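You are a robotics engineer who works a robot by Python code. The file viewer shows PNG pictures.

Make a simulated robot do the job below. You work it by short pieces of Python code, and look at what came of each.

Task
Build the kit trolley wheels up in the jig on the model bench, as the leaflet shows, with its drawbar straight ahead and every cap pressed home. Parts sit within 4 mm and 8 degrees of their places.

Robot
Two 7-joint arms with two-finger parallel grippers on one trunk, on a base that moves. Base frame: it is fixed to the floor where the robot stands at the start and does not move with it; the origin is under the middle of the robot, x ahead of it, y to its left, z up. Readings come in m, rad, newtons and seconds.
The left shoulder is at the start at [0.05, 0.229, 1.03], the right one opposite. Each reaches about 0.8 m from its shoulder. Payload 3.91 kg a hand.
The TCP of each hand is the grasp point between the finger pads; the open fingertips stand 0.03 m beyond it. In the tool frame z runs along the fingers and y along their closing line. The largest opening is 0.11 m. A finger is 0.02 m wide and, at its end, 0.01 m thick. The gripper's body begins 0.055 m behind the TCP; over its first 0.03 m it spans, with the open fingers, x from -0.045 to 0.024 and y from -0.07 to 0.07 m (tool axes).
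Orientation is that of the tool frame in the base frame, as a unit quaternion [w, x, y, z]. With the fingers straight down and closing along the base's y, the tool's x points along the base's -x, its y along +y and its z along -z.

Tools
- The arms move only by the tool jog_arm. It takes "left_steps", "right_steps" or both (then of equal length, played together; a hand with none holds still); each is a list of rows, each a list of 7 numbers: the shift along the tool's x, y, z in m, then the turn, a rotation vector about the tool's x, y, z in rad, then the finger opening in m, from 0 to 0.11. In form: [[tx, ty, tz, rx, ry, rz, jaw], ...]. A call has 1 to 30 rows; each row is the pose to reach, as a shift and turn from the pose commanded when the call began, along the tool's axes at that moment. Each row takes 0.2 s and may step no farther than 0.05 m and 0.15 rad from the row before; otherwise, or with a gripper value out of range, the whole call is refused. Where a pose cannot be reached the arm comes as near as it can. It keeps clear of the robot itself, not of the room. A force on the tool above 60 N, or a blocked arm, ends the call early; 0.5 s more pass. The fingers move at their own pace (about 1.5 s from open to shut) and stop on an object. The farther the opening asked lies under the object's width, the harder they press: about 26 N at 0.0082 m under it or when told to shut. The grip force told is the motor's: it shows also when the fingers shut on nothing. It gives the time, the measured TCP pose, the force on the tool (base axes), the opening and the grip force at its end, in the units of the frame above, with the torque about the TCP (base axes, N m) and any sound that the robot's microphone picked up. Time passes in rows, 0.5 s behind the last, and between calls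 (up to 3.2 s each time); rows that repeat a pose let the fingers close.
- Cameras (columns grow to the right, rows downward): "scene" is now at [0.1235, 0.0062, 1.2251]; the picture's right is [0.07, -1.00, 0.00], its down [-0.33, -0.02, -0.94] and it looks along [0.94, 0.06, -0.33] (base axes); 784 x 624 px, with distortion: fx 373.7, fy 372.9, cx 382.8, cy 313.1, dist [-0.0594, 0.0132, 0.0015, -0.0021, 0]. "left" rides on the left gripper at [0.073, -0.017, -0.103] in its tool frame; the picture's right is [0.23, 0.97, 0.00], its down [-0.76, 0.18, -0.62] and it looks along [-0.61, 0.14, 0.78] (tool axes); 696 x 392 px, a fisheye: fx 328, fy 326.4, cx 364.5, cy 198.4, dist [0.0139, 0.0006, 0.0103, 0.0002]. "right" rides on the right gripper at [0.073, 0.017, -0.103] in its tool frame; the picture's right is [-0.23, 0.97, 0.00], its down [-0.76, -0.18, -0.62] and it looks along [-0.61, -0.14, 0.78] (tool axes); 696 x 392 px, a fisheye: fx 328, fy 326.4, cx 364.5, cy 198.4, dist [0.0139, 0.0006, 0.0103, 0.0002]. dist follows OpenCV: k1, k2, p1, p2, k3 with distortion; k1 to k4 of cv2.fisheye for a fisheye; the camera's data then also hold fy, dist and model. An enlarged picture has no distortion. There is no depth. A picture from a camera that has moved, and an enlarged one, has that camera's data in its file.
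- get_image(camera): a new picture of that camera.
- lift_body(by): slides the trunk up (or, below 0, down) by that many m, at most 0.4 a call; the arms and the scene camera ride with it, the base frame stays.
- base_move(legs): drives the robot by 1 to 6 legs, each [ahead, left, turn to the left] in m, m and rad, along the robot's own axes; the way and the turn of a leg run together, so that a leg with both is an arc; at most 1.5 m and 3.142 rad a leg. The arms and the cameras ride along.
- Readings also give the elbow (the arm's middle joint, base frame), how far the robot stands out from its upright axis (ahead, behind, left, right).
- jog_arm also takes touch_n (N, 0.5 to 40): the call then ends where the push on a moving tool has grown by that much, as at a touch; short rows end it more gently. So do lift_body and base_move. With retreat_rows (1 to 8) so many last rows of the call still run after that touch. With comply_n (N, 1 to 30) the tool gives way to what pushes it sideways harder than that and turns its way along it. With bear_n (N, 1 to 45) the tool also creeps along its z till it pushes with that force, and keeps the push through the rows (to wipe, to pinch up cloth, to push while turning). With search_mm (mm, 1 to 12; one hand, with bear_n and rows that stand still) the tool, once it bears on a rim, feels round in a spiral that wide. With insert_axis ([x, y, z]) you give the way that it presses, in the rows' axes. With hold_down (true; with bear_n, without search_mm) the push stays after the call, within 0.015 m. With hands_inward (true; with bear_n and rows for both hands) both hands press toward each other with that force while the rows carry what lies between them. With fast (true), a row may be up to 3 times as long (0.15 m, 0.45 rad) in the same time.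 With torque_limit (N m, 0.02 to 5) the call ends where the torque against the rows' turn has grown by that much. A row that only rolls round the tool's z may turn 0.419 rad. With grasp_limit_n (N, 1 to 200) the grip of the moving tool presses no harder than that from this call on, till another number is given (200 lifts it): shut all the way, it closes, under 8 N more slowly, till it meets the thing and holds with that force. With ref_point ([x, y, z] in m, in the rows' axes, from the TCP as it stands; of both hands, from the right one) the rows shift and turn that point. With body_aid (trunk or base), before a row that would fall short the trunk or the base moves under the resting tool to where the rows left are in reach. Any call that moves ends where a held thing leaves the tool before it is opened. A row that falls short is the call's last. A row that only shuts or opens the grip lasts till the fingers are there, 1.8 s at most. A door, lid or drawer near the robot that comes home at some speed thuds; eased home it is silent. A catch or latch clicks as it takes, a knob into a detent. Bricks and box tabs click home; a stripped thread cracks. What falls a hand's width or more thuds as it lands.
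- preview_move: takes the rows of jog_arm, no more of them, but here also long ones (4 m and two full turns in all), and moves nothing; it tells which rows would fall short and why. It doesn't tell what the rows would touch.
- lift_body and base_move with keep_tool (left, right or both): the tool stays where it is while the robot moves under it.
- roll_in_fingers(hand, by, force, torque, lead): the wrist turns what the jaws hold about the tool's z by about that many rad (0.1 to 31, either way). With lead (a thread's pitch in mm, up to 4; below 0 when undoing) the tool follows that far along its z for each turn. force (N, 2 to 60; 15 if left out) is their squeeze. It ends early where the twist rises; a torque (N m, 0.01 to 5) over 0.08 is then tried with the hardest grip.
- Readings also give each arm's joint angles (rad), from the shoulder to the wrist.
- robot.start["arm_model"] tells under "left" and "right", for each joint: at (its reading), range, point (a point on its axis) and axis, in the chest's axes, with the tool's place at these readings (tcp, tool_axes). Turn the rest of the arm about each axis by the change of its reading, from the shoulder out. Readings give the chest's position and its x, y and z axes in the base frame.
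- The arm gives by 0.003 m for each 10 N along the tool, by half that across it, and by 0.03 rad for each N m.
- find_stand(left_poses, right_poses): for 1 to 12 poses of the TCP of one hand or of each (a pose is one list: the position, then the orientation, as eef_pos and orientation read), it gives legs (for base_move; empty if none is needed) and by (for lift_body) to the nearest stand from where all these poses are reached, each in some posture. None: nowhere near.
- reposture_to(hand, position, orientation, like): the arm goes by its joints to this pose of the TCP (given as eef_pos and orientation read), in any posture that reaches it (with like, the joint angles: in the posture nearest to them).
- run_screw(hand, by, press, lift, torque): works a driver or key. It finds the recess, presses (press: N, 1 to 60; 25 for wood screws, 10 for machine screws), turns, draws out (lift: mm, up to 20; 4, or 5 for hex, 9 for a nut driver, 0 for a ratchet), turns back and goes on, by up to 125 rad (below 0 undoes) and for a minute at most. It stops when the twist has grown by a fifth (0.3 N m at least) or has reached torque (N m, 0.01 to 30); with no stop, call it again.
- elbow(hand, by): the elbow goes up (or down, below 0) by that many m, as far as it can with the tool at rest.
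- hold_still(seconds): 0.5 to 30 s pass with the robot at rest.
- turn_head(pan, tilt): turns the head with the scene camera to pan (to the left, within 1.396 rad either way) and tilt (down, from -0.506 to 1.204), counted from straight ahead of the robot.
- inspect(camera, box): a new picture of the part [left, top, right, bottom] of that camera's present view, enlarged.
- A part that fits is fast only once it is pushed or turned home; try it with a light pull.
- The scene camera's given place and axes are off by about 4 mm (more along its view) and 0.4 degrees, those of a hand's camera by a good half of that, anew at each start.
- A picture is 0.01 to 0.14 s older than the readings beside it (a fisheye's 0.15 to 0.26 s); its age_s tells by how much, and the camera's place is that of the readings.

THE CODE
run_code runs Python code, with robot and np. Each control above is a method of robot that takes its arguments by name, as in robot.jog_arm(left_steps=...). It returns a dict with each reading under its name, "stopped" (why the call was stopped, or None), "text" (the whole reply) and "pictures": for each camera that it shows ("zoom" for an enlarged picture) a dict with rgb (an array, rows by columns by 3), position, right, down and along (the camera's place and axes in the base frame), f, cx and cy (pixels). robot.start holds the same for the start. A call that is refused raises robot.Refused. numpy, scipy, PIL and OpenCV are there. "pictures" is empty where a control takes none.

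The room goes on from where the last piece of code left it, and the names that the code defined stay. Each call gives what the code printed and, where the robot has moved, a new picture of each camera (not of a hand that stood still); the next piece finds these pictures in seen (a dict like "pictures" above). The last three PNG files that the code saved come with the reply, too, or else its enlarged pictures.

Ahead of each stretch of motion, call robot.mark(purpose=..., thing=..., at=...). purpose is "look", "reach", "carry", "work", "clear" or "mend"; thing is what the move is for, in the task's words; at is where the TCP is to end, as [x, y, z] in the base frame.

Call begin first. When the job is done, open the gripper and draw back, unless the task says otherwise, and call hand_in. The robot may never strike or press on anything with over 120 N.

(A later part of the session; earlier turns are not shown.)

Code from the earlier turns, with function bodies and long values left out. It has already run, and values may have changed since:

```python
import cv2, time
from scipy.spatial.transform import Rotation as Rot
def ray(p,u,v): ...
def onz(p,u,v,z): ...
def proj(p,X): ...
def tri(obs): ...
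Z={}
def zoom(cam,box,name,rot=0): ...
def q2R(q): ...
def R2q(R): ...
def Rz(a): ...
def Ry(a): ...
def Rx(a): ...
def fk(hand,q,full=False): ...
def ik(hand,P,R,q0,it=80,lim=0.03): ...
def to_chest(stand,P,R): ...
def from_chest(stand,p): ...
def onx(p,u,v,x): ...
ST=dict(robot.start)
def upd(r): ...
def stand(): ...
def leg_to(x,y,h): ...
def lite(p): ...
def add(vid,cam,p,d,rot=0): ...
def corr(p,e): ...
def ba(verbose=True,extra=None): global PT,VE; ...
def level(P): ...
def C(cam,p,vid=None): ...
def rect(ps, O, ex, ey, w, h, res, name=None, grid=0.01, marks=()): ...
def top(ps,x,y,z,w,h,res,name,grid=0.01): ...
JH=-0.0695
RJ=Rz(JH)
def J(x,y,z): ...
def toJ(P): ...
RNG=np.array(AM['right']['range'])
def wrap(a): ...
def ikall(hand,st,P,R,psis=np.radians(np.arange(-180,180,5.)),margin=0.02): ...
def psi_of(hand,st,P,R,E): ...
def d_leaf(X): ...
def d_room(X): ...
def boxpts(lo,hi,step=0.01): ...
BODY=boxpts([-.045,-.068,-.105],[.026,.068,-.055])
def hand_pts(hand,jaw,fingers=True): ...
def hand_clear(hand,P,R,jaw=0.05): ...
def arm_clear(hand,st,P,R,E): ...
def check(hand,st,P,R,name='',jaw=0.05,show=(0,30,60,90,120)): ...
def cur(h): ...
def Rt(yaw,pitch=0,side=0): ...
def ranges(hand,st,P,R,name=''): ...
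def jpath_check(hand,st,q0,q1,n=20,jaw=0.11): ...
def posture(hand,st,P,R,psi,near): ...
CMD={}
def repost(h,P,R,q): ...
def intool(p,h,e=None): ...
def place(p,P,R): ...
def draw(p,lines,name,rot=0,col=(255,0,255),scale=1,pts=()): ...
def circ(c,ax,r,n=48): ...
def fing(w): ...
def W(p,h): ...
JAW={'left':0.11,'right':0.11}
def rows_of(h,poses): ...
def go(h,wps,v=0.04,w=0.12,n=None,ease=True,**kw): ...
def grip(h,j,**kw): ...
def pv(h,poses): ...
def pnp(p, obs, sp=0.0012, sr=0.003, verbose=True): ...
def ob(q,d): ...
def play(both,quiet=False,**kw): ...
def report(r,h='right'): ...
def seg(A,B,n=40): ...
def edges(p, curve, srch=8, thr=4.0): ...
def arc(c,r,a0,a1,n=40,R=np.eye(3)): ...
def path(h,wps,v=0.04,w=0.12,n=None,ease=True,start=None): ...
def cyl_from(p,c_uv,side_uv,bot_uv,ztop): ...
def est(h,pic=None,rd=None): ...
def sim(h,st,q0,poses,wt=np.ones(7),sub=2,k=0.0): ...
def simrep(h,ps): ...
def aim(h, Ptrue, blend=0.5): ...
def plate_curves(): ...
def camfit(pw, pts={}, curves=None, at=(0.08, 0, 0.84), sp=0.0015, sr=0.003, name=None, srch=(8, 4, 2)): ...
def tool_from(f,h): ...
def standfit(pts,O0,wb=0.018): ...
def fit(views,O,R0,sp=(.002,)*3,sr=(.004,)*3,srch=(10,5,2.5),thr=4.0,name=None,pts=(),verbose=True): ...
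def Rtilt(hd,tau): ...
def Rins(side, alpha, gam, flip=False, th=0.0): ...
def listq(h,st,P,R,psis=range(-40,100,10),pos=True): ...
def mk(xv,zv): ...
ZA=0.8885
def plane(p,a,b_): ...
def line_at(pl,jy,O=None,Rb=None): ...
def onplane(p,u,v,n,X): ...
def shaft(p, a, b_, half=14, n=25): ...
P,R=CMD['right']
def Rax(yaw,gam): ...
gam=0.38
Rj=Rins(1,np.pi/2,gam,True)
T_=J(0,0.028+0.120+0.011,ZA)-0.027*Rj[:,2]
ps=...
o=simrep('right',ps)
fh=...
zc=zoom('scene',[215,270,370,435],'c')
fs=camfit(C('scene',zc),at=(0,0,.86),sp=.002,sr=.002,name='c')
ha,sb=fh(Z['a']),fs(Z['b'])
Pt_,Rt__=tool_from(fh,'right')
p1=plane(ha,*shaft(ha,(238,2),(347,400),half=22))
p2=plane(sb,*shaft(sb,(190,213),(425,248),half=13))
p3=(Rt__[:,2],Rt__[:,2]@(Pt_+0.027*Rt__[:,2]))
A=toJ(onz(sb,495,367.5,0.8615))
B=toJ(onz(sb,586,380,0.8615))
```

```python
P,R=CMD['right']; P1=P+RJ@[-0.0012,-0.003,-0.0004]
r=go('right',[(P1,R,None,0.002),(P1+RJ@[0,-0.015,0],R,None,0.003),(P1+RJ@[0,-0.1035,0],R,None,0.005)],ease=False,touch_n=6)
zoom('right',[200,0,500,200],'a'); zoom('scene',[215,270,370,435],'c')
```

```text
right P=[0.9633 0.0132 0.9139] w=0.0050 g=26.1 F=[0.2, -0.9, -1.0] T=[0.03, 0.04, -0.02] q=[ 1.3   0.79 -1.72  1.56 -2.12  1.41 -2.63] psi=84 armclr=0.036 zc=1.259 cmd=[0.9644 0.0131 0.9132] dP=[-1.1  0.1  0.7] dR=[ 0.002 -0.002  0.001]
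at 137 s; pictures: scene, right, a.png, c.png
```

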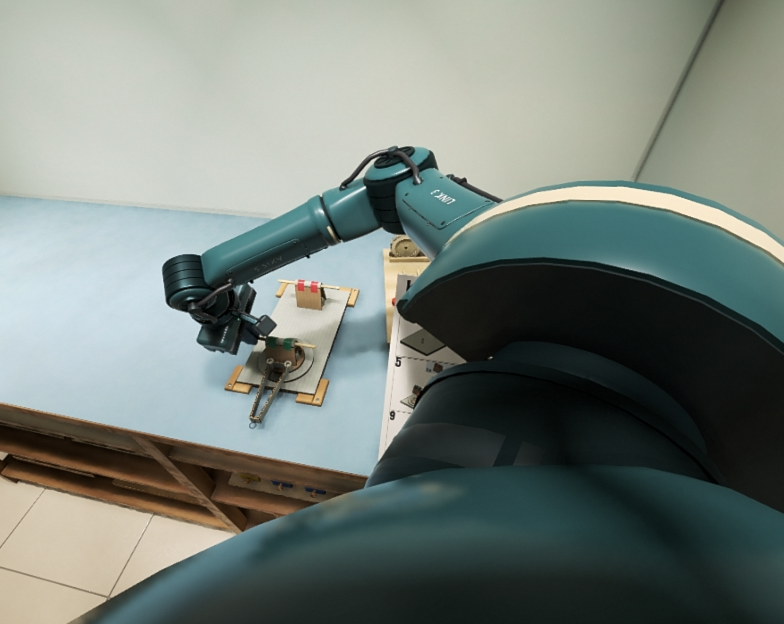

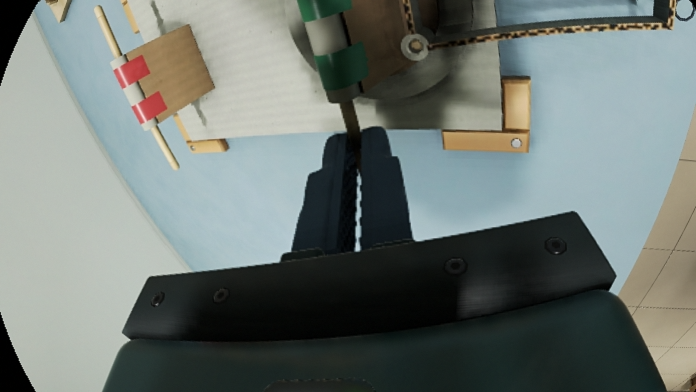

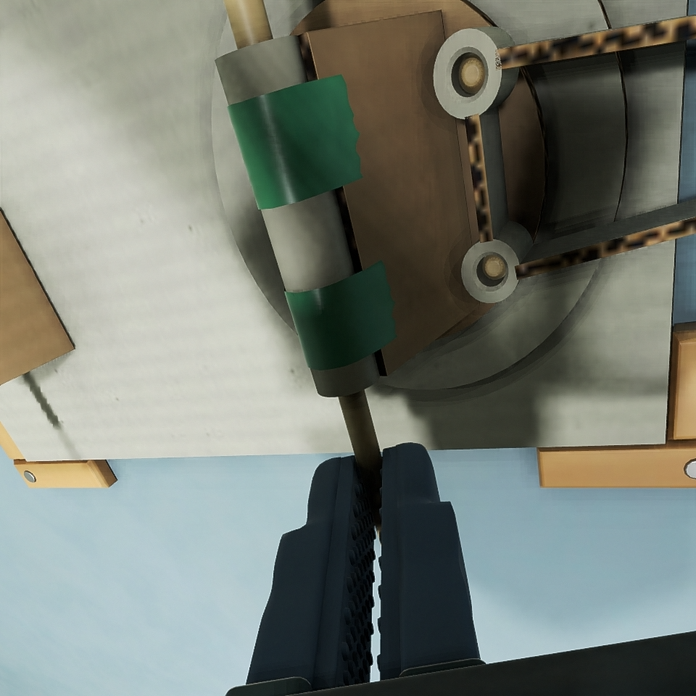

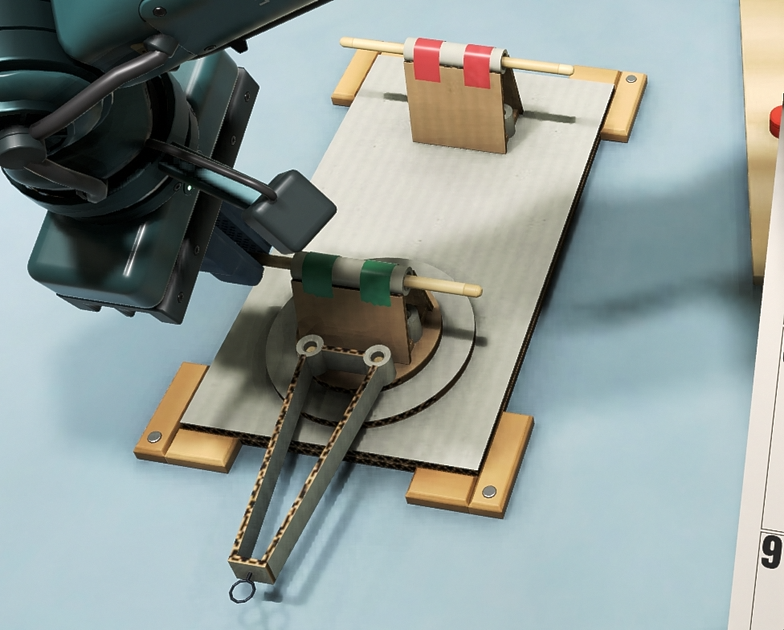

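```python
ZA=0.888
def d_box(L,lo,hi):
    q=np.maximum(np.array(lo)-L,L-np.array(hi)); return np.linalg.norm(np.maximum(q,0),axis=1)+np.minimum(q.max(1),0)
def d_cyl(L,cx,y0,y1,r):
    a=np.hypot(L[:,0]-cx,L[:,2]-ZA)-r; b_=np.maximum(y0-L[:,1],L[:,1]-y1); q=np.stack([a,b_],1)
    return np.linalg.norm(np.maximum(q,0),axis=1)+np.minimum(q.max(1),0)
def d_trolley(X,th=0.0,wheels=True,skip=None):
    L=toJ(np.atleast_2d(X)); F=L@Rz(th); ds=[L[:,2]-0.833]
    for nm,M,cx in(('F',F,0.0),('R',L,0.1594)):
        ds.append(d_box(M,[cx-.018,-.028,.83],[cx+.018,.028,.896]))
        for s in(1,-1):
            if skip==(nm,s): continue
            ds.append(d_cyl(M,cx,*sorted([s*.028,s*.072]),0.0085))
            if wheels: ds.append(d_cyl(M,cx,*sorted([s*.04,s*.059]),0.040))
    ds.append(d_box(F,[-.152,-.024,.84],[-.018,.024,.862]))
    return np.min(ds,0)
def part_t(al): return np.array([-0.01+0.005*np.sin(al),0,0.03-0.005*np.cos(al)])
def ins_pose(ax,side,al,gam,jy,th=0.0):
    t=th if ax=='F' else 0.0; R_=Rins(side,al,gam,False,t)
    c=J(0 if ax=='F' else 0.1594,0,ZA)+Rz(JH+t)@[0,side*jy,0]
    return c-R_@part_t(al),R_
def best_arm(h,st,P_,R_,margin=0.08,psis=np.radians(np.arange(-30,125,10.))):
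    Q,E,PS,d=ikall(h,st,P_,R_,psis=psis,margin=margin)
    if not len(Q) or d>0.60: return -1,None,None
    cl=[arm_clear(h,st,P_,R_,e) for e in E]; i=int(np.argmax(cl)); return cl[i],round(np.degrees(PS[i])),Q[i]
def hand_all(h,P_,R_,jaw,th=0,wheels=True,skip=None):
    X,r_=hand_pts(h,jaw); X=X@R_.T+P_
    return float(min((d_leaf(X)-r_).min(),(d_room(X)-r_).min())),float((d_trolley(X,th,wheels,skip)-r_).min())
def stj(jy,hd,z=1.26,gap=0.311):
    p=J(-0.1835-gap,jy,0); return (p[0],p[1],hd,z)
print(toJ([0.4635,-0.3035,0]),stj(-0.298,1.1))
al=np.radians(50)
for ax,side,th in(('R',-1,0),('F',-1,0),('F',-1,-0.35),('F',-1,-0.6),('F',1,0),('F',1,-0.6),('R',1,0)):
    for sn,st_ in(('A',stand()),('A2',stj(-0.2,1.1)),('B',stj(-0.05,1.1)),('B2',stj(0.08,1.1)),('B3',stj(0.08,0.6))):
        best=None
        for g in np.radians(np.arange(-50,61,10)):
            cs=[]
            for jy in (0.088,0.065):
                P_,R_=ins_pose(ax,side,al,g,jy,th); c1,c2=hand_all('right',P_,R_,0.024,th,True,(ax,side)); c3,psi,q=best_arm('right',st_,P_,R_); cs.append((c1,c2*2,c3,psi))
            m=min(min(c[:3]) for c in cs)
            if best is None or m>best[0]+0.003 or (m>0.045 and abs(g)<abs(best[1])): best=(m,g,cs[0])
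        print(ax,side,th,sn,'min %.3f gam %d'%(best[0],round(np.degrees(best[1]))),np.round(best[2][:3],3),best[2][3])
```

```text
[-0.4889 -0.2981  0.    ] (np.float64(0.45789998510226915), np.float64(-0.30297272338279047), 1.1, 1.26)
R -1 0 A min 0.064 gam 0 [0.076 0.084 0.082] 20
R -1 0 A2 min 0.064 gam 0 [0.076 0.084 0.081] 0
R -1 0 B min 0.064 gam 0 [0.076 0.084 0.081] -30
R -1 0 B2 min 0.064 gam 0 [0.076 0.084 0.074] -30
R -1 0 B3 min 0.029 gam -10 [0.09  0.077 0.029] 40
F -1 0 A min -0.022 gam -50 [-0.021  0.059  0.036] 50
F -1 0 A2 min -0.022 gam -50 [-0.021  0.059  0.037] 30
F -1 0 B min -0.022 gam -50 [-0.021  0.059  0.04 ] -10
F -1 0 B2 min -0.029 gam -40 [-0.029  0.061  0.034] -30
F -1 0 B3 min -0.022 gam -50 [-0.021  0.059 -0.02 ] 40
F -1 -0.35 A min -0.006 gam 30 [-0.006  0.065  0.   ] 60
F -1 -0.35 A2 min -0.006 gam 30 [-0.006  0.065  0.051] 120
F -1 -0.35 B min -0.006 gam 30 [-0.006  0.065  0.051] 110
F -1 -0.35 B2 min -0.010 gam 20 [-0.009  0.07   0.035] 110
F -1 -0.35 B3 min -0.006 gam 30 [-0.006  0.065  0.051] 0
F -1 -0.6 A min 0.045 gam 50 [0.045 0.059 0.049] 60
F -1 -0.6 A2 min 0.023 gam 20 [0.03  0.07  0.042] 120
F -1 -0.6 B min 0.038 gam 50 [0.045 0.059 0.038] 10
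F -1 -0.6 B2 min 0.007 gam 0 [0.007 0.084 0.04 ] 110
F -1 -0.6 B3 min 0.043 gam 30 [0.043 0.065 0.1  ] 110
F 1 0 A min -1.000 gam -50 [ 0.289  0.059 -1.   ] None
F 1 0 A2 min 0.064 gam 0 [0.292 0.084 0.165] 40
F 1 0 B min 0.064 gam 0 [0.292 0.084 0.206] 50
F 1 0 B2 min 0.064 gam 0 [0.292 0.084 0.215] 60
F 1 0 B3 min 0.064 gam 0 [0.292 0.084 0.218] 50
F 1 -0.6 A min -1.000 gam -50 [ 0.179 -0.018 -1.   ] None
F 1 -0.6 A2 min -1.000 gam -50 [ 0.179 -0.018 -1.   ] None
F 1 -0.6 B min 0.064 gam 10 [0.269 0.077 0.18 ] 50
F 1 -0.6 B2 min 0.064 gam 10 [0.269 0.077 0.189] 60
F 1 -0.6 B3 min 0.064 gam 10 [0.269 0.077 0.192] 50
R 1 0 A min -1.000 gam -50 [ 0.129  0.059 -1.   ] None
R 1 0 A2 min -1.000 gam -50 [ 0.129  0.059 -1.   ] None
R 1 0 B min 0.064 gam 0 [0.248 0.084 0.199] 40
R 1 0 B2 min 0.064 gam 0 [0.248 0.084 0.234] 50
R 1 0 B3 min 0.064 gam 0 [0.248 0.084 0.223] 40
at 137 s; pictures: none, as the robot has not moved
```

```python
top([C('right',Z['t1r'],'r1'),C('right',Z['c9'],'r9'),C('right',Z['c8'],'r8')],1.21,-0.40,0.8286,0.44,0.38,0.0005,'m1',0.02)
top([C('right',Z['t2r'],'r2'),C('right',Z['db6'],'r6'),C('right',Z['red7'],'r7')],1.21,-0.40,0.8286,0.44,0.38,0.0005,'m2',0.02)
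top([C('right',Z['c9'],'r9')],1.26,-0.40,0.8286,0.44,0.30,0.0005,'m3',0.02)
```

```text
at 137 s; pictures: m1.png, m2.png, m3.png
```

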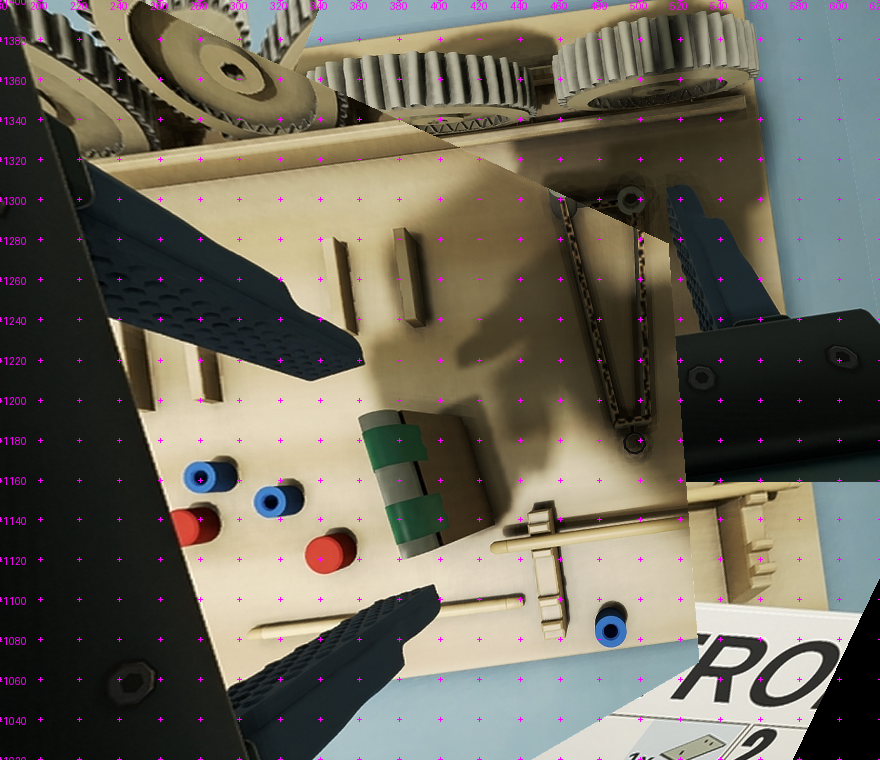

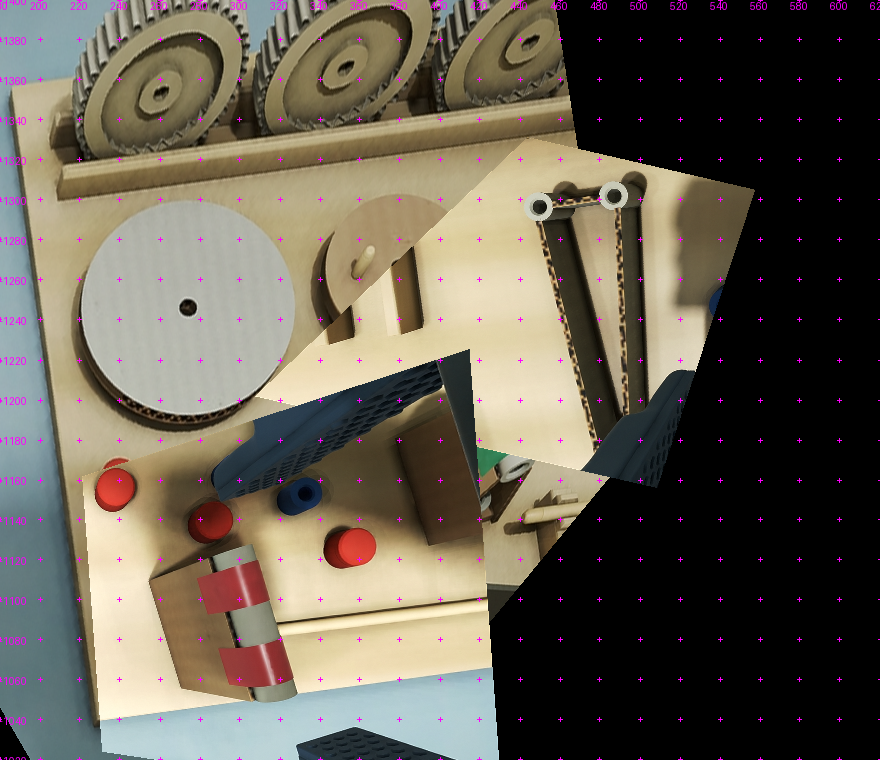

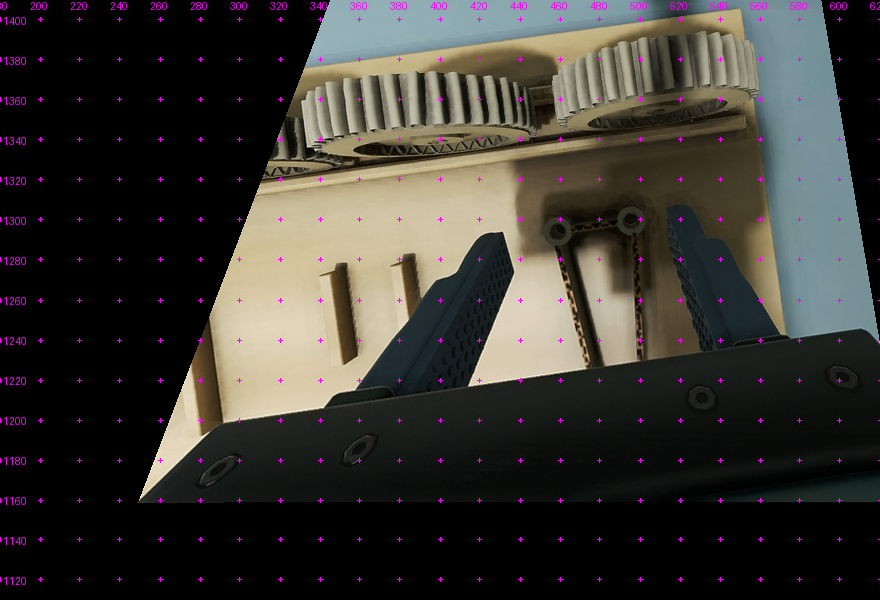

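```python
TH=0.138; RT=Rz(TH)
ITEMS={n:PT[n][:2].copy() for n in('blue1','blue2','blue3','blue4','cap1','cap2','cap3','cap4')}
WH={i:PT['w%d'%i].copy() for i in(1,2,3,4)}
TB=[((1.116,-0.4555),.032,.005,.850),((1.129,-0.547),.032,.005,.850),((1.234,-.2505),.037,.004,.839),((1.2365,-.2855),.037,.004,.839),((1.252,-.353),.026,.004,.839),((1.257,-.388),.026,.004,.839),((1.340,-.3785),.018,.175,.845)]
def d_tray(X,skip=()):
    X=np.atleast_2d(X); ds=[]
    for c,a_,b_,zt in TB: ds.append(d_box((X-[c[0],c[1],0])@RT,[-a_,-b_,.8],[a_,b_,zt]))
    for n,c in ITEMS.items():
        if n in skip: continue
        q=np.stack([np.linalg.norm(X[:,:2]-c,axis=1)-0.0085,X[:,2]-0.841],1); ds.append(np.linalg.norm(np.maximum(q,0),axis=1)+np.minimum(q.max(1),0))
    for i,c in WH.items():
        if i in skip: continue
        L=(X-c)@RT; q=np.stack([np.hypot(L[:,1],L[:,2])-0.04,np.abs(L[:,0]-0.009)-0.0095],1); ds.append(np.linalg.norm(np.maximum(q,0),axis=1)+np.minimum(q.max(1),0))
    return np.min(ds,0)
def pick_pose(n,hd,al):
    R_=Rtilt(hd,al); return np.array([*ITEMS[n],0.8286+0.006])-R_@part_t(al),R_
def pick_clear(n,hd,al,skip=(),h='right'):
    P_,R_=pick_pose(n,hd,al); X,r_=hand_pts(h,0.025); X=X@R_.T+P_; nf=len(BODY)+5
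    dt=d_tray(X,(n,)+tuple(skip))-r_
    return dt[nf:].min(),min(dt[:nf].min(),(X[:nf,2]-r_[:nf]).min()-0.8286),min((d_leaf(X)-r_).min(),(d_room(X)-r_).min(),(d_trolley(X,-0.6,True)-r_+0.1*(toJ(X)[:,1]<-0.09)).min())
SS=(('A',stand()),('A2',stj(-0.2,1.1)),('B',stj(-0.05,1.1)))
for n in ITEMS:
    out=[]
    for hd in np.radians(np.arange(-150,151,15)):
        c=pick_clear(n,hd,al,skip=[k for k in ITEMS if k.startswith('blue')] if n.startswith('cap') else ())
        if c[0]>0.002 and c[1]>0.008 and c[2]>0.02:
            s=''
            for sn,st_ in SS:
                c3,psi,q=best_arm('right',st_,*pick_pose(n,hd,al)); 
                if c3>0.02: s+=' %s%.0f@%d'%(sn,c3*1000,psi)
            if s: out.append('   hd %d f%.0f b%.0f l%.0f |%s'%(round(np.degrees(hd)),c[0]*1000,c[1]*1000,c[2]*1000,s))
    print(n); print('\n'.join(out))
```

```text
blue1

blue2
   hd -105 f9 b16 l97 | A239@30 B73@20
   hd -90 f5 b16 l91 | A32@40 A245@40 B59@30
   hd -75 f2 b16 l68 | A36@40 A240@40 B29@40
   hd 60 f7 b18 l53 | A41@10 A230@0
   hd 75 f6 b25 l80 | A48@20 A239@0
   hd 90 f2 b27 l97 | A53@20 A235@-10
blue3
   hd 75 f7 b21 l28 | A25@-20
   hd 90 f10 b18 l25 | A32@-30
blue4
   hd -75 f27 b24 l97 | A40@20
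   hd -60 f23 b29 l97 | A55@30 A247@10
   hd -45 f21 b12 l97 | A52@30 A247@10
cap1
   hd 60 f16 b24 l48 | A29@40 A235@10
   hd 75 f17 b27 l75 | A41@40 B26@-20
   hd 90 f14 b24 l97 | A57@30 A246@20
   hd 105 f11 b18 l97 | A54@20 A238@0
cap2
   hd 60 f27 b22 l36 | A36@10 A228@0
   hd 75 f29 b20 l63 | A48@20 A238@10
   hd 90 f25 b20 l86 | A50@30 A244@10
   hd 105 f20 b19 l97 | A56@20 A235@0
cap3
   hd -120 f27 b18 l97 | A238@20 B62@10
   hd -105 f30 b19 l89 | A39@30 A251@30 B63@20
   hd -90 f29 b19 l65 | A41@40 A244@40 B43@30
   hd -75 f25 b18 l41 | A34@40 A232@40 B50@10
   hd 90 f44 b12 l80 | A234@-10
   hd 105 f42 b8 l97 | A52@10
cap4
at 137 s; pictures: none, as the robot has not moved
```

```python
def scan(n,al,skip=(),SS=SS,hds=range(-180,180,10),fm=0.001,bm=0.005,lm=0.012):
    print(n,round(np.degrees(al)))
    for hd in np.radians(list(hds)):
        c=pick_clear(n,hd,al,skip)
        if c[0]>fm and c[1]>bm and c[2]>lm:
            s=''
            for sn,st_ in SS:
                c3,psi,q=best_arm('right',st_,*pick_pose(n,hd,al))
                if c3>0.01: s+=' %s:%.0f@%d'%(sn,c3*1000,psi)
            print('   hd %d f%.0f b%.0f l%.0f |%s'%(round(np.degrees(hd)),c[0]*1000,c[1]*1000,c[2]*1000,s))
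BL=['blue1','blue2','blue3','blue4']
scan('blue1',al,['blue2']); scan('cap4',al,BL); scan('cap4',np.radians(42),BL+[1,2,3,4]); scan('blue3',np.radians(45))
for th in (-0.6,-0.75,-0.9,-1.05):
  for ax,side in(('F',-1),('F',1)):
    s=''
    for sn,st_ in SS+(('B2',stj(0.05,0.9)),):
        best=None
        for g in np.radians(np.arange(-30,61,10)):
            cs=[]
            for jy in (0.088,0.065):
                P_,R_=ins_pose(ax,side,al,g,jy,th); c1,c2=hand_all('right',P_,R_,0.024,th,True,(ax,side)); c3,psi,q=best_arm('right',st_,P_,R_); cs.append((c1,c2*2,c3,psi))
            m=min(min(c[:3]) for c in cs)
            if best is None or m>best[0]+0.003 or (m>0.05 and abs(g)<abs(best[1])): best=(m,g,cs[0])
        s+='  %s: %.3f g%d psi%s'%(sn,best[0],round(np.degrees(best[1])),best[2][3])
    print(th,side,s)
```

```text
blue1 50
   hd -180 f5 b12 l45 |
   hd -170 f4 b6 l49 |
   hd -160 f1 b6 l58 |
   hd -50 f1 b29 l44 | A:20@50 A2:16@50 B:38@20
   hd -40 f3 b29 l29 | A:12@50 B:29@10
   hd 120 f3 b18 l97 |
   hd 130 f5 b18 l94 |
   hd 140 f7 b19 l75 |
   hd 150 f9 b15 l61 |
   hd 160 f10 b11 l50 |
   hd 170 f7 b10 l45 |
cap4 50
   hd -160 f9 b11 l18 |
   hd -150 f7 b16 l32 |
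   hd -140 f4 b15 l50 |
   hd -130 f1 b22 l71 |
   hd 0 f5 b7 l13 | A:20@-10
   hd 10 f5 b7 l18 | A:23@-20
   hd 150 f4 b24 l21 |
cap4 42
   hd -180 f10 b41 l27 |
   hd -170 f10 b41 l31 |
   hd -160 f7 b41 l39 |
   hd -150 f5 b41 l50 |
   hd -140 f2 b41 l66 |
   hd -20 f1 b19 l43 | A:43@-10 A2:35@-20
   hd -10 f2 b19 l39 | A:41@-20 A2:32@-30
   hd 0 f6 b19 l39 | A:41@-30 A2:26@-20
   hd 10 f6 b19 l43 | A:41@-30
   hd 20 f2 b19 l51 | A:44@-30 A2:23@-30
   hd 30 f1 b19 l60 | A:45@-20 A2:18@-30
   hd 150 f2 b41 l41 |
   hd 160 f5 b41 l32 |
   hd 170 f7 b41 l27 |
blue3 45
   hd -100 f3 b36 l58 | A:53@40 A2:54@20 B:43@0
   hd -90 f1 b36 l43 | A:35@50 A2:49@10 B:39@-10
   hd 60 f2 b31 l12 | A:21@-30
   hd 70 f4 b26 l28 | A:29@-20
   hd 80 f7 b22 l39 | A:39@-20
   hd 90 f9 b21 l39 |
   hd 100 f6 b19 l43 | A:45@-20
   hd 110 f2 b15 l51 | A:39@-20
-0.6 -1   A: 0.045 g50 psi60  A2: 0.023 g20 psi120  B: 0.038 g50 psi10  B2: 0.043 g30 psi-20
-0.6 1   A: -1.000 g-30 psiNone  A2: -1.000 g-30 psiNone  B: 0.064 g10 psi50  B2: 0.064 g10 psi50
-0.75 -1   A: 0.061 g40 psi60  A2: 0.014 g30 psi70  B: 0.059 g50 psi110  B2: 0.059 g40 psi-10
-0.75 1   A: -1.000 g-30 psiNone  A2: -1.000 g-30 psiNone  B: 0.063 g30 psi50  B2: 0.063 g30 psi50
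-0.9 -1   A: 0.061 g20 psi60  A2: 0.048 g30 psi70  B: 0.038 g40 psi120  B2: 0.061 g40 psi20
-0.9 1   A: -1.000 g-30 psiNone  A2: -1.000 g-30 psiNone  B: 0.053 g50 psi40  B2: 0.053 g50 psi40
-1.05 -1   A: 0.064 g10 psi60  A2: 0.064 g30 psi70  B: 0.028 g-30 psi-20  B2: 0.061 g40 psi120
-1.05 1   A: -1.000 g-30 psiNone  A2: -1.000 g-30 psiNone  B: 0.035 g50 psi40  B2: 0.035 g50 psi40
at 137 s; pictures: none, as the robot has not moved
```

```python
al=np.radians(35)
for n,sk in(('blue2',[]),('blue1',[]),('blue1',['blue2']),('blue3',[]),('blue4',[]),('cap1',BL),('cap2',BL),('cap3',BL),('cap4',BL+[1,2,3,4])): scan(n,al,sk,hds=range(-135,136,15),fm=0.002,lm=0.02)
def scan_ins(al,cases,SS):
  for ax,side,th in cases:
    s=''
    for sn,st_ in SS:
        best=None
        for g in np.radians(np.arange(-30,61,10)):
            cs=[]
            for jy in (0.088,0.065):
                P_,R_=ins_pose(ax,side,al,g,jy,th); c1,c2=hand_all('right',P_,R_,0.024,th,True,(ax,side)); c3,psi,q=best_arm('right',st_,P_,R_); cs.append((c1,c2*2,c3,psi))
            m=min(min(c[:3]) for c in cs)
            if best is None or m>best[0]+0.003 or (m>0.05 and abs(g)<abs(best[1])): best=(m,g,cs[0])
        s+='  %s: %.3f g%d psi%s'%(sn,best[0],round(np.degrees(best[1])),best[2][3])
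    print(ax,th,side,s)
scan_ins(al,[('R',-1,0),('R',1,0),('F',1,0)]+[('F',s,t) for t in(-0.6,-0.75,-0.9) for s in(-1,1)],SS+(('B2',stj(0.05,0.9)),))
```

```text
blue2 35
   hd -135 f12 b38 l97 | A2:47@30 B:58@10
   hd -120 f9 b38 l97 | A:55@30 A2:68@30 B:73@20
   hd -105 f6 b38 l97 | A:64@40 A2:68@40 B:56@40
   hd -60 f3 b38 l58 | A:48@50 A2:39@50 B:67@-10
   hd -45 f2 b39 l39 | A:37@50 A2:41@10 B:49@-30
   hd -30 f3 b48 l21 | A:20@60 A2:30@10 B:31@-30
   hd 45 f7 b35 l52 | A:52@0 A2:48@-20 B:36@-30
   hd 60 f9 b41 l68 | A:66@0 A2:61@-20
   hd 75 f11 b50 l86 | A:79@0 A2:70@-10 B:34@-20
   hd 90 f7 b43 l97 | A:81@20 A2:68@10
   hd 105 f3 b40 l97 | A:75@30 A2:65@10
blue1 35
   hd -30 f3 b51 l33 | A:33@50 A2:35@20 B:43@-30
   hd -15 f3 b51 l21 | A:21@60 A2:29@10 B:30@-30
   hd 15 f4 b42 l26 | A:35@20 A2:33@0 B:30@-30
blue1 35
   hd -60 f5 b41 l70 | A:51@50 A2:46@50 B:80@0
   hd -45 f7 b45 l58 | A:42@50 A2:34@50 B:65@-10
   hd -30 f11 b51 l33 | A:33@50 A2:35@20 B:43@-30
   hd -15 f10 b51 l21 | A:21@60 A2:29@10 B:30@-30
   hd 15 f4 b42 l26 | A:35@20 A2:33@0 B:30@-30
blue3 35
   hd -105 f5 b38 l64 | A:75@20 A2:72@0 B:55@-10
   hd -90 f6 b46 l46 | A:63@10 A2:60@-10 B:49@-30
   hd -75 f3 b51 l28 | A:45@0 A2:42@-10 B:35@-30
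   hd 75 f4 b31 l40 | A:51@-30 A2:31@-30
   hd 90 f7 b30 l59 | A:63@-30 A2:32@-30
blue4 35
   hd -90 f35 b21 l95 |
   hd -75 f29 b36 l97 | A:63@20
   hd -60 f28 b39 l97 | A:72@30 A2:58@10
   hd -45 f30 b29 l97 | A:72@30 A2:63@10
   hd -30 f35 b29 l97 | A:82@10
   hd -15 f39 b31 l97 | A:81@0
   hd 0 f41 b32 l97 | A:76@0 A2:50@-20
   hd 15 f37 b30 l97 | A:71@0 A2:30@-20
   hd 30 f32 b29 l73 | A:62@0
   hd 45 f29 b29 l50 | A:38@-10
   hd 60 f28 b41 l33 |
   hd 75 f32 b51 l23 |
   hd 90 f35 b49 l21 |
   hd 105 f32 b37 l27 |
   hd 120 f30 b24 l33 |
cap1 35
   hd -15 f17 b51 l24 | A:20@50 A2:21@30 B:34@-20
   hd 30 f17 b39 l27 | A:35@30 A2:33@0 B:32@-30
   hd 45 f20 b41 l47 | A:49@20 A2:47@0 B:43@-30
   hd 60 f23 b44 l63 | A:63@20 A2:61@0 B:53@-30
   hd 75 f23 b43 l82 | A:55@50 A2:74@0 B:59@-10
   hd 90 f21 b44 l97 | A:61@50 A2:74@20
   hd 105 f19 b40 l97 | A:73@40 A2:68@30 B:50@-10
   hd 120 f15 b39 l97 | A:71@30 A2:67@20
   hd 135 f15 b40 l97 | A:45@20 A2:42@20
cap2 35
   hd -135 f22 b40 l97 | A2:58@30 B:78@20
   hd -120 f25 b40 l97 | A:49@30 A2:63@40 B:78@30
   hd -105 f26 b43 l95 | A:57@40 A2:67@40 B:65@40
   hd -90 f23 b45 l85 | A:59@40 A2:56@50 B:98@10
   hd -75 f19 b48 l69 | A:50@50 A2:48@50 B:94@0
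   hd -60 f15 b51 l50 | A:40@50 A2:35@50 B:73@0
   hd -45 f15 b51 l33 | A:29@50 A2:14@60 B:50@-10
   hd 45 f19 b40 l35 | A:41@10 A2:39@-10 B:33@-30
   hd 60 f23 b38 l51 | A:58@0 A2:54@-10 B:43@-30
   hd 75 f25 b38 l70 | A:72@10 A2:68@-10 B:49@-20
   hd 90 f21 b38 l89 | A:80@20 A2:76@0 B:48@-20
   hd 105 f16 b39 l97 | A:70@40 A2:38@50 B:34@-20
   hd 120 f12 b42 l97 | A:77@30 A2:67@20
   hd 135 f13 b40 l97 | A:63@30 A2:55@20
cap3 35
   hd -135 f33 b40 l97 | A:67@30 A2:69@30 B:65@10
   hd -120 f39 b38 l97 | A:69@40 A2:68@40 B:60@30
   hd -105 f42 b38 l87 | A:71@40 A2:57@50 B:77@10
   hd -90 f41 b38 l70 | A:60@50 A2:51@50 B:75@0
   hd -75 f37 b39 l51 | A:50@50 A2:53@30 B:64@-10
   hd -60 f32 b39 l35 | A:37@50 A2:40@10 B:48@-30
   hd 45 f35 b29 l29 | A:37@-10 A2:34@-30 B:21@-30
   hd 60 f40 b29 l45 | A:54@-10 A2:48@-30 B:27@-30
   hd 75 f44 b31 l64 | A:69@-10 A2:61@-20 B:26@-30
   hd 90 f43 b35 l83 | A:81@0 A2:69@-10
   hd 105 f38 b32 l93 | A:79@20 A2:64@10
   hd 120 f34 b29 l97 | A:72@30 A2:60@10
   hd 135 f32 b29 l97 | A:67@30 A2:50@0
cap4 35
   hd -30 f2 b29 l73 | A:64@-20 A2:55@-30 B:18@-30
   hd -15 f4 b29 l64 | A:58@-20 A2:49@-30
   hd 0 f8 b29 l63 | A:56@-30 A2:44@-30
   hd 15 f7 b29 l69 | A:58@-30
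   hd 30 f4 b29 l72 | A:61@-30 A2:34@-30
R 0 -1   A: 0.050 g0 psi50  A2: 0.062 g0 psi10  B: 0.056 g0 psi-10  B2: 0.027 g-10 psi10
R 0 1   A: -1.000 g-30 psiNone  A2: -1.000 g-30 psiNone  B: 0.064 g10 psi40  B2: 0.064 g0 psi40
F 0 1   A: -1.000 g-30 psiNone  A2: -1.000 g-30 psiNone  B: 0.064 g0 psi50  B2: 0.064 g0 psi50
F -0.6 -1   A: -0.003 g40 psi60  A2: 0.009 g30 psi120  B: 0.009 g30 psi-30  B2: 0.009 g30 psi100
F -0.6 1   A: -1.000 g-30 psiNone  A2: -1.000 g-30 psiNone  B: 0.064 g20 psi40  B2: 0.064 g20 psi40
F -0.75 -1   A: -0.000 g10 psi60  A2: 0.019 g10 psi120  B: 0.031 g50 psi-10  B2: 0.042 g30 psi-30
F -0.75 1   A: -1.000 g-30 psiNone  A2: -1.000 g-30 psiNone  B: 0.046 g30 psi40  B2: 0.052 g40 psi40
F -0.9 -1   A: 0.048 g30 psi60  A2: 0.025 g-10 psi120  B: 0.048 g30 psi0  B2: 0.044 g10 psi-30
F -0.9 1   A: -1.000 g-30 psiNone  A2: -1.000 g-30 psiNone  B: 0.018 g30 psi30  B2: 0.029 g40 psi40
at 137 s; pictures: none, as the robot has not moved
```

```python
fs=camfit(C('scene',Z['c']),at=(0,0,.86),sp=.002,sr=.002); sc_=fs(Z['c'])
print('front right tip',toJ(onplane(sc_,482,290.5,RJ[:,0],J(0,0,0))),'mouth',toJ(onplane(sc_,409,282,RJ[:,0],J(0,0,0))))
print('rear tips',toJ(onplane(sc_,340.5,41.5,RJ[:,0],J(0.1594,0,0))),toJ(onplane(sc_,572.5,70,RJ[:,0],J(0.1594,0,0))))
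STEER=-0.75
P,R=CMD['right']; piv=J(0,-0.0005,0)
def swing(P,R,piv,a,n):
    t=np.linspace(0,1,n+1)[1:]; t=0.5-0.5*np.cos(np.pi*t)
    return [(piv+Rz(a*x)@(P-piv),Rz(a*x)@R) for x in t]
ps=[(p_,r_,JAW['right']) for p_,r_ in swing(P,R,piv,STEER,12)]
simrep('right',ps); print(min(hand_all('right',p_,r_,0.006,STEER*k/11,False,('F',1))[1] for k,(p_,r_,_) in enumerate(ps)))
robot.mark(purpose='work',thing='front axle, steered aside for room',at=[float(x) for x in ps[-1][0]])
r=play({'right':ps},touch_n=8)
zoom('scene',[190,270,370,435],'c')
```

```text
fit [-2.04 -1.4   2.43  1.88  2.06  1.34] n 274 med 0.07 in<1px 269 pts []
front right tip [ 0.     -0.0648  0.8879] mouth [-0.     -0.0285  0.8864]
rear tips [0.1594 0.0671 0.8875] [ 0.1594 -0.0671  0.8877]
sim n=12 end q=[ 1.26  0.7  -1.62  1.23 -1.95  1.57 -2.19] psi 83..86 end 86  min arm 0.033 hand 0.155 err 0.0001
0.013202483165812604
right P=[1.0035 0.0034 0.9131] w=0.0050 g=25.8 F=[-0.6, -0.2, 0.1] T=[-0.01, -0.04, 0.02] q=[ 1.26  0.7  -1.61  1.23 -1.94  1.57 -2.2 ] psi=85 armclr=0.036 zc=1.259 cmd=[1.0029 0.0038 0.9132] dP=[ 0.6 -0.4 -0.1] dR=[ 0.001  0.001 -0.001]
at 140 s; pictures: scene, right, c.png
```

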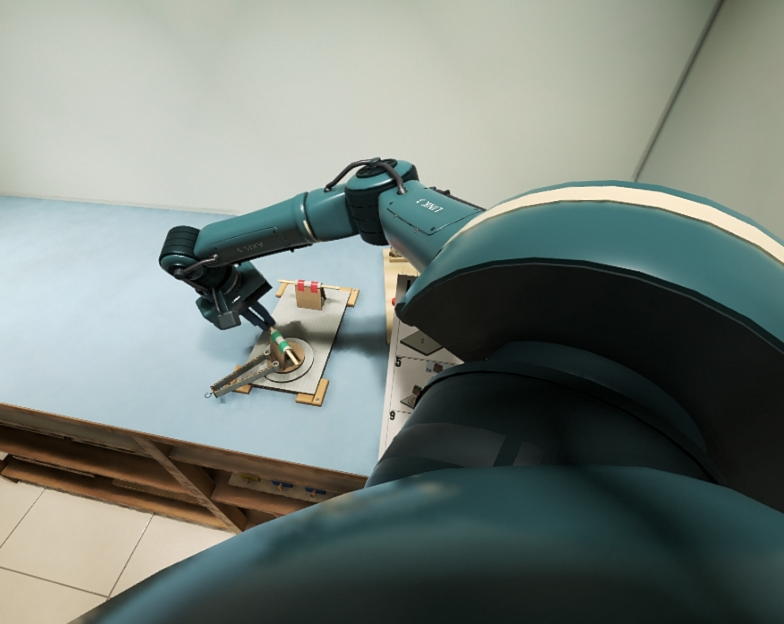

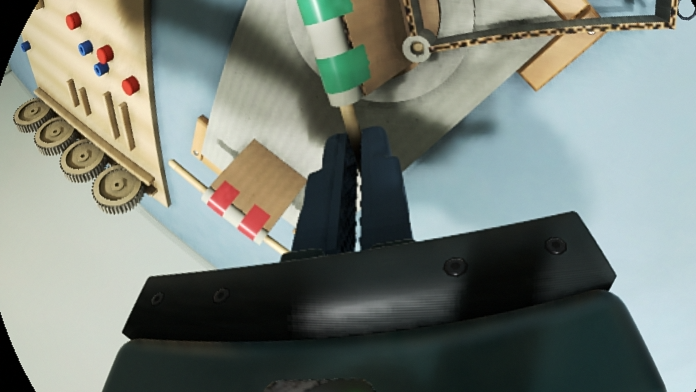

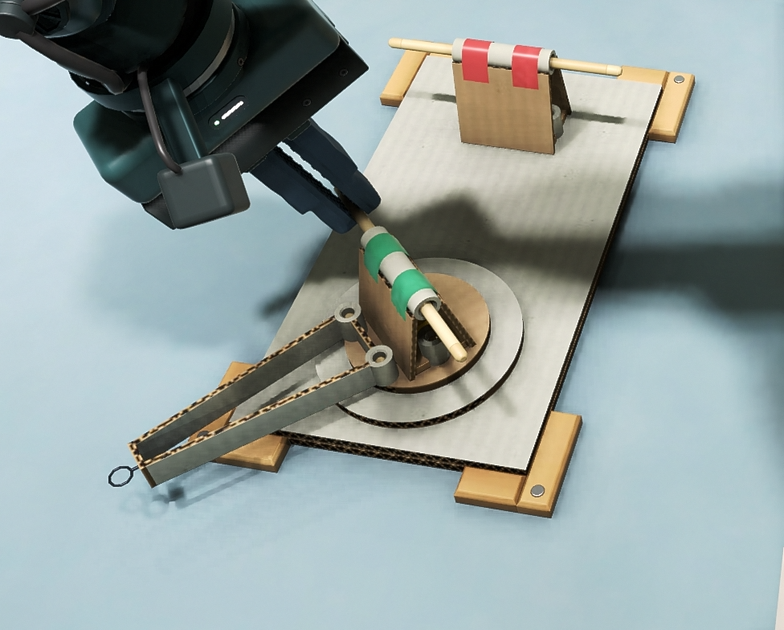

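```python
fs=camfit(C('scene',Z['c']),at=(0,0,.86),sp=.002,sr=.002); sc_=fs(Z['c'])
A=toJ(onz(sc_,461,357,0.8878));B=toJ(onz(sc_,427,305,0.8878)); print(A,B,np.linalg.norm(A[:2]),np.arctan2(A[0],-A[1]))
WHEELS_ON=False
def slerp(Ra,Rb,t): return Rot.from_rotvec(t*Rot.from_matrix(Rb@Ra.T).as_rotvec()).as_matrix()@Ra
HP={}
def hand_env(h,P_,R_,jaw,held=None):
    key=(h,round(jaw,2))
    if key not in HP:
        X,r_=hand_pts(h,key[1]); k=np.r_[np.arange(0,len(BODY),3),np.arange(len(BODY),len(BODY)+5),np.arange(len(BODY)+5,len(X),9)]; HP[key]=(X[k],r_[k])
    X,r_=HP[key]
    if held is not None: X=np.vstack([X,held]); r_=np.r_[r_,np.zeros(len(held))]
    X=X@R_.T+P_; d=np.minimum(d_leaf(X),d_room(X))
    if (X[:,2]-r_).min()<0.98: d=np.minimum(d,np.minimum(d_trolley(X,STEER,WHEELS_ON),d_tray(X)))
    return float((d-r_).min())
def evalq(h,st,q0,ps,skip0=0,skip1=0,held=None):
    o=sim(h,st,q0,ps,sub=1); env=[hand_env(h,p_,r_,j_,held) for p_,r_,j_ in ps[skip0:len(ps)-skip1]]
    jm=np.minimum(o[:,:7]-RNG[:,0],RNG[:,1]-o[:,:7]); dq=np.abs(np.diff(np.vstack([q0,o[:,:7]]),axis=0)).max()
    return dict(n=len(ps),arm=o[:,8].min(),armend=o[-1,8],env=min(env) if env else 1,err=o[:,10].max(),jm=jm.min(),jmend=jm[-1].min(),dq=dq,psi=o[-1,7],q=o[-1,:7],q4=o[:,3].min(),q6=np.abs(o[-max(skip1,1):,5]).min())
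def score(e):
    return e['n']+1500*max(0,0.05-e['arm'])+1500*max(0,0.03-e['env'])+5000*e['err']+40*max(0,0.15-e['jm'])+60*max(0,0.2-e['jmend'])+30*max(0,e['dq']-0.3)+40*max(0,0.5-e['q4'])+30*max(0,0.3-e['q6'])
def show(e): return ' '.join('%s=%s'%(k,np.round(v,3)) for k,v in e.items())
def route(h,q0,pre,ends,jaw,st=None,start=None,held=None,iters=120,seed=0,v=0.042,w=0.14):
    # pre: waypoints of the retreat; ends: list of options, each (waypoints of the approach, poses checked after it, label)
    rng=np.random.default_rng(seed); st=st or stand(); start=start or CMD[h]; S,RS_=np.array(pre[-1][0]),pre[-1][1]; pool=[]
    n0=len(path(h,pre,v=v,w=w,ease=False,start=start))
    def build(x):
        wps,after,lab=ends[x[0]]; E,RE=np.array(wps[0][0]),wps[0][1]
        RM=Rot.from_rotvec(x[1][3:6]).as_matrix()@slerp(RS_,RE,0.5) if not x[2] else Rot.from_rotvec(x[1][3:6]).as_matrix()@Rot.from_rotvec(0.5*(lambda r:r-2*np.pi*r/np.linalg.norm(r))(Rot.from_matrix(RE@RS_.T).as_rotvec())).as_matrix()@RS_
        M=(S+E)/2+[0,0,0.03]+x[1][:3]; Cc=2*M-(S+E)/2; mid=[]
        for t in (0.17,0.33,0.5,0.67,0.83):
            mid.append(((1-t)**2*S+2*t*(1-t)*Cc+t*t*E,slerp(RS_,RM,2*t) if t<=.5 else slerp(RM,RE,2*t-1),JAW[h]+(jaw-JAW[h])*min(1,t*1.5) if len(pre[-1])<3 or pre[-1][2] is None else pre[-1][2]+(jaw-pre[-1][2])*min(1,t*1.5)))
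        ps=path(h,list(pre)+mid+list(wps),v=v,w=w,start=start); n1=len(path(h,wps[1:],v=v,w=w,start=(E,RE))) if len(wps)>1 else 0
        e=evalq(h,st,q0,ps+after,n0+1,n1+len(after),held); e['n']=len(ps); return score(e),x,e,ps,lab
    sg=np.r_[.04,.04,.025,.3,.3,.3]
    for k in range(len(ends)):
        for lg in (False,True):
            if lg and Rot.from_matrix(ends[k][0][0][1]@RS_.T).magnitude()<1.9: continue
            pool.append(build((k,np.zeros(6),lg)))
    for it in range(iters):
        pool.sort(key=lambda t:t[0]); x=pool[min(len(pool)-1,int(rng.exponential(2.0)))][1]
        k=x[0] if rng.random()<0.7 else int(np.clip(x[0]+rng.integers(-1,2),0,len(ends)-1))
        pool.append(build((k,x[1]+sg*rng.normal(size=6)*(1 if it<iters/2 else 0.4),x[2])))
    pool.sort(key=lambda t:t[0]); b_=pool[0]; print('route',b_[4],'score %.1f'%b_[0],show(b_[2])); return b_
def pick_ends(n,al,hds,jaw=0.026,up=0.03):
    out=[]
    for hd in hds:
        P_,R_=pick_pose(n,np.radians(hd),al); out.append(([(P_+[0,0,up+0.025],R_,jaw),(P_+[0,0,up],R_,jaw,0.012)],[(P_+[0,0,up/2],R_,jaw),(P_,R_,jaw)],(n,hd)))
    return out
P,R=CMD['right']; t0=time.time()
pre=[(P-0.025*R[:,2],R,0.016,0.015),(P-0.05*R[:,2],R,0.016)]
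al4=np.radians(38)
b4=route('right',ST['right_joint angles'],pre,pick_ends('blue4',al4,range(-75,31,15)),0.026)
print(time.time()-t0)
```

```text
fit [-2.41 -1.25  2.55  1.64  1.94  1.17] n 277 med 0.08 in<1px 275 pts []
[-0.0428 -0.0455  0.8878] [-0.0169 -0.0198  0.8878] 0.06245304087756063 -0.7556643949727426
route ('blue4', -15) score 59.9 n=37 arm=0.036 armend=0.06 env=0.04 err=0.0 jm=0.206 jmend=0.206 dq=0.21 psi=25.467 q=[ 1.175  1.692 -2.359  1.2    0.561 -0.253 -1.012] q4=1.2 q6=0.253
39.07154607772827
at 140 s; pictures: none, as the robot has not moved
```

```python
P,R=CMD['right']; P1=P+0.0035*R[:,0]
robot.mark(purpose='carry',thing='second axle',at=[float(x) for x in P1])
r=play({'right':[((P+P1)/2,R,JAW['right']),(P1,R,JAW['right']),(P1,R,JAW['right']),(P1,R,0.016)]})
def ins_ends(ax,side,al,gams,jaw,j0=0.118,j1=0.085,j2=0.034):
    out=[]
    for g in gams:
        f=lambda jy: ins_pose(ax,side,al,np.radians(g),jy,STEER)
        out.append(([(f(j0)[0]+[0,0,0.004],f(j0)[1],jaw),(*f(j1),jaw,0.012)],[(*f((j1+j2)/2),jaw),(*f(j2),jaw)],(ax,side,g)))
    return out
def score(e):
    return e['n']+1500*max(0,0.05-e['arm'])+1500*max(0,0.03-e['env'])+5000*e['err']+40*max(0,0.15-e['jm'])+60*max(0,0.2-e['jmend'])+30*max(0,e['dq']-0.3)+40*max(0,0.5-e['q4'])+40*max(0,0.45-e['q6'])
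P,R=CMD['right']; pre=[(P-0.025*R[:,2],R,0.016,0.015),(P-0.05*R[:,2],R,0.016)]
b4=route('right',ST['right_joint angles'],pre,pick_ends('blue4',al4,range(-75,31,15)),0.026,iters=150)
Pp,Rp=pick_pose('blue4',np.radians(b4[4][1]),al4)
c4=route('right',b4[2]['q'],[(Pp+[0,0,0.025],Rp,0.005,0.015),(Pp+[0,0,0.045],Rp,0.005)],ins_ends('R',-1,al4,(-20,-10,0,10),0.005),0.005,start=(Pp,Rp),iters=100)
```

```text
right P=[1.001  0.0018 0.9153] w=0.0161 g=0.1 F=[0.0, 0.0, -0.3] T=[0.0, -0.03, 0.01] q=[ 1.26  0.71 -1.62  1.25 -1.95  1.57 -2.19] psi=87 armclr=0.031 zc=1.259 cmd=[1.0004 0.0015 0.9132] dP=[0.6 0.3 2.1] dR=[0.001 0.002 0.004]
route ('blue4', -30) score 60.7 n=39 arm=0.036 armend=0.063 env=0.05 err=0.0 jm=0.208 jmend=0.208 dq=0.236 psi=29.539 q=[ 1.236  1.648 -2.357  1.182 -2.249  0.455  2.013] q4=1.182 q6=0.455
route ('R', -1, -10) score 21.4 n=21 arm=0.064 armend=0.065 env=0.043 err=0.0 jm=0.228 jmend=0.252 dq=0.261 psi=45.93 q=[ 1.425  1.308 -2.313  1.236  0.391  0.563  1.22 ] q4=1.075 q6=0.563
at 141 s; pictures: scene, right
```

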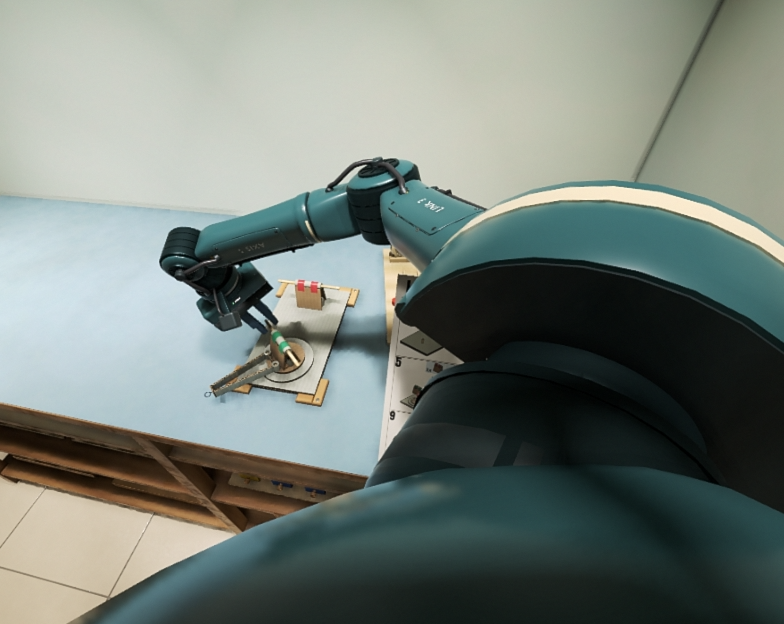

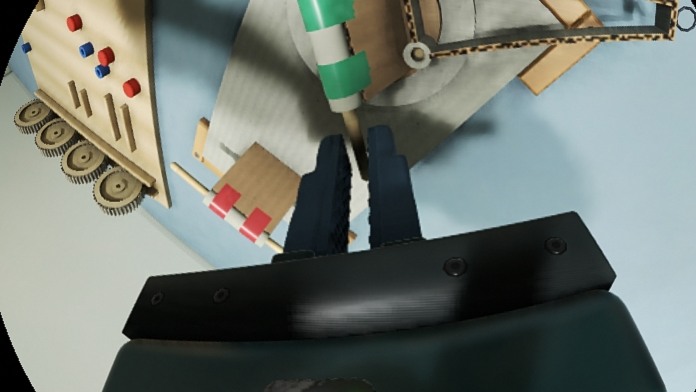

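```python
def listroute(h,ps,q0=None,k=3):
    o=sim(h,stand(),q0 if q0 is not None else ST[h+'_joint angles'],ps)
    for i in list(range(0,len(ps),k))+[len(ps)-1]: print(i,np.round(ps[i][0],3),'z',np.round(ps[i][1][:,2],2),'q',np.round(o[i,:7],2),'psi %.0f arm %.3f env %.3f'%(o[i,7],o[i,8],hand_env(h,*ps[i])))
ps=b4[3]; listroute('right',ps); pv('right',ps)
```

```text
0 [0.999 0.003 0.92 ] z [ 0.25 -0.27 -0.93] q [ 1.27  0.71 -1.61  1.26 -1.94  1.59 -2.18] psi 86 arm 0.036 env 0.005
3 [ 1.008 -0.028  0.963] z [ 0.22 -0.28 -0.93] q [ 1.33  0.85 -1.57  1.42 -1.9   1.68 -2.03] psi 88 arm 0.054 env 0.035
6 [ 1.061 -0.139  0.973] z [ 0.15 -0.3  -0.94] q [ 1.29  1.2  -1.54  1.6  -1.85  1.64 -1.81] psi 85 arm 0.063 env 0.070
9 [ 1.107 -0.238  0.977] z [ 0.06 -0.28 -0.96] q [ 1.24  1.47 -1.53  1.61 -1.77  1.54 -1.66] psi 80 arm 0.090 env 0.075
12 [ 1.147 -0.323  0.977] z [-0.   -0.23 -0.97] q [ 1.21  1.64 -1.55  1.5  -1.65  1.43 -1.54] psi 74 arm 0.107 env 0.104
15 [ 1.175 -0.384  0.973] z [-0.01 -0.14 -0.99] q [ 1.2   1.74 -1.61  1.39 -1.54  1.29 -1.38] psi 69 arm 0.113 env 0.107
18 [ 1.19  -0.418  0.968] z [ 0.08 -0.05 -1.  ] q [ 1.2   1.83 -1.67  1.37 -1.47  1.11 -1.1 ] psi 66 arm 0.114 env 0.095
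21 [ 1.205 -0.452  0.963] z [ 0.19 -0.   -0.98] q [ 1.21  1.9  -1.75  1.36 -1.44  0.92 -0.8 ] psi 62 arm 0.098 env 0.091
24 [ 1.216 -0.476  0.954] z [ 0.31  0.   -0.95] q [ 1.19  1.94 -1.82  1.38 -1.49  0.73 -0.39] psi 57 arm 0.089 env 0.087
27 [ 1.226 -0.5    0.946] z [ 0.42 -0.04 -0.91] q [ 1.15  1.94 -1.88  1.39 -1.62  0.57  0.12] psi 52 arm 0.088 env 0.079
30 [ 1.233 -0.516  0.934] z [ 0.5  -0.12 -0.86] q [ 1.14  1.92 -1.94  1.39 -1.9   0.51  0.79] psi 48 arm 0.089 env 0.069
33 [ 1.238 -0.53   0.922] z [ 0.54 -0.23 -0.81] q [ 1.22  1.88 -2.05  1.37 -2.15  0.57  1.41] psi 48 arm 0.078 env 0.055
36 [ 1.242 -0.54   0.902] z [ 0.53 -0.31 -0.79] q [ 1.28  1.8  -2.17  1.3  -2.23  0.6   1.79] psi 44 arm 0.071 env 0.035
38 [ 1.242 -0.54   0.889] z [ 0.53 -0.31 -0.79] q [ 1.28  1.76 -2.23  1.27 -2.24  0.56  1.85] psi 40 arm 0.068 env 0.023
right hand would fall short: row 27, 28, 29, 30 (row 27: joint 7 at its end (1 is at the shoulder); short by 0.005 m and 3.176 rad; another posture of the arm reaches the last pose; with body_aid the robot looks for a place from which the rows are in reach)
at 141 s; pictures: scene
```

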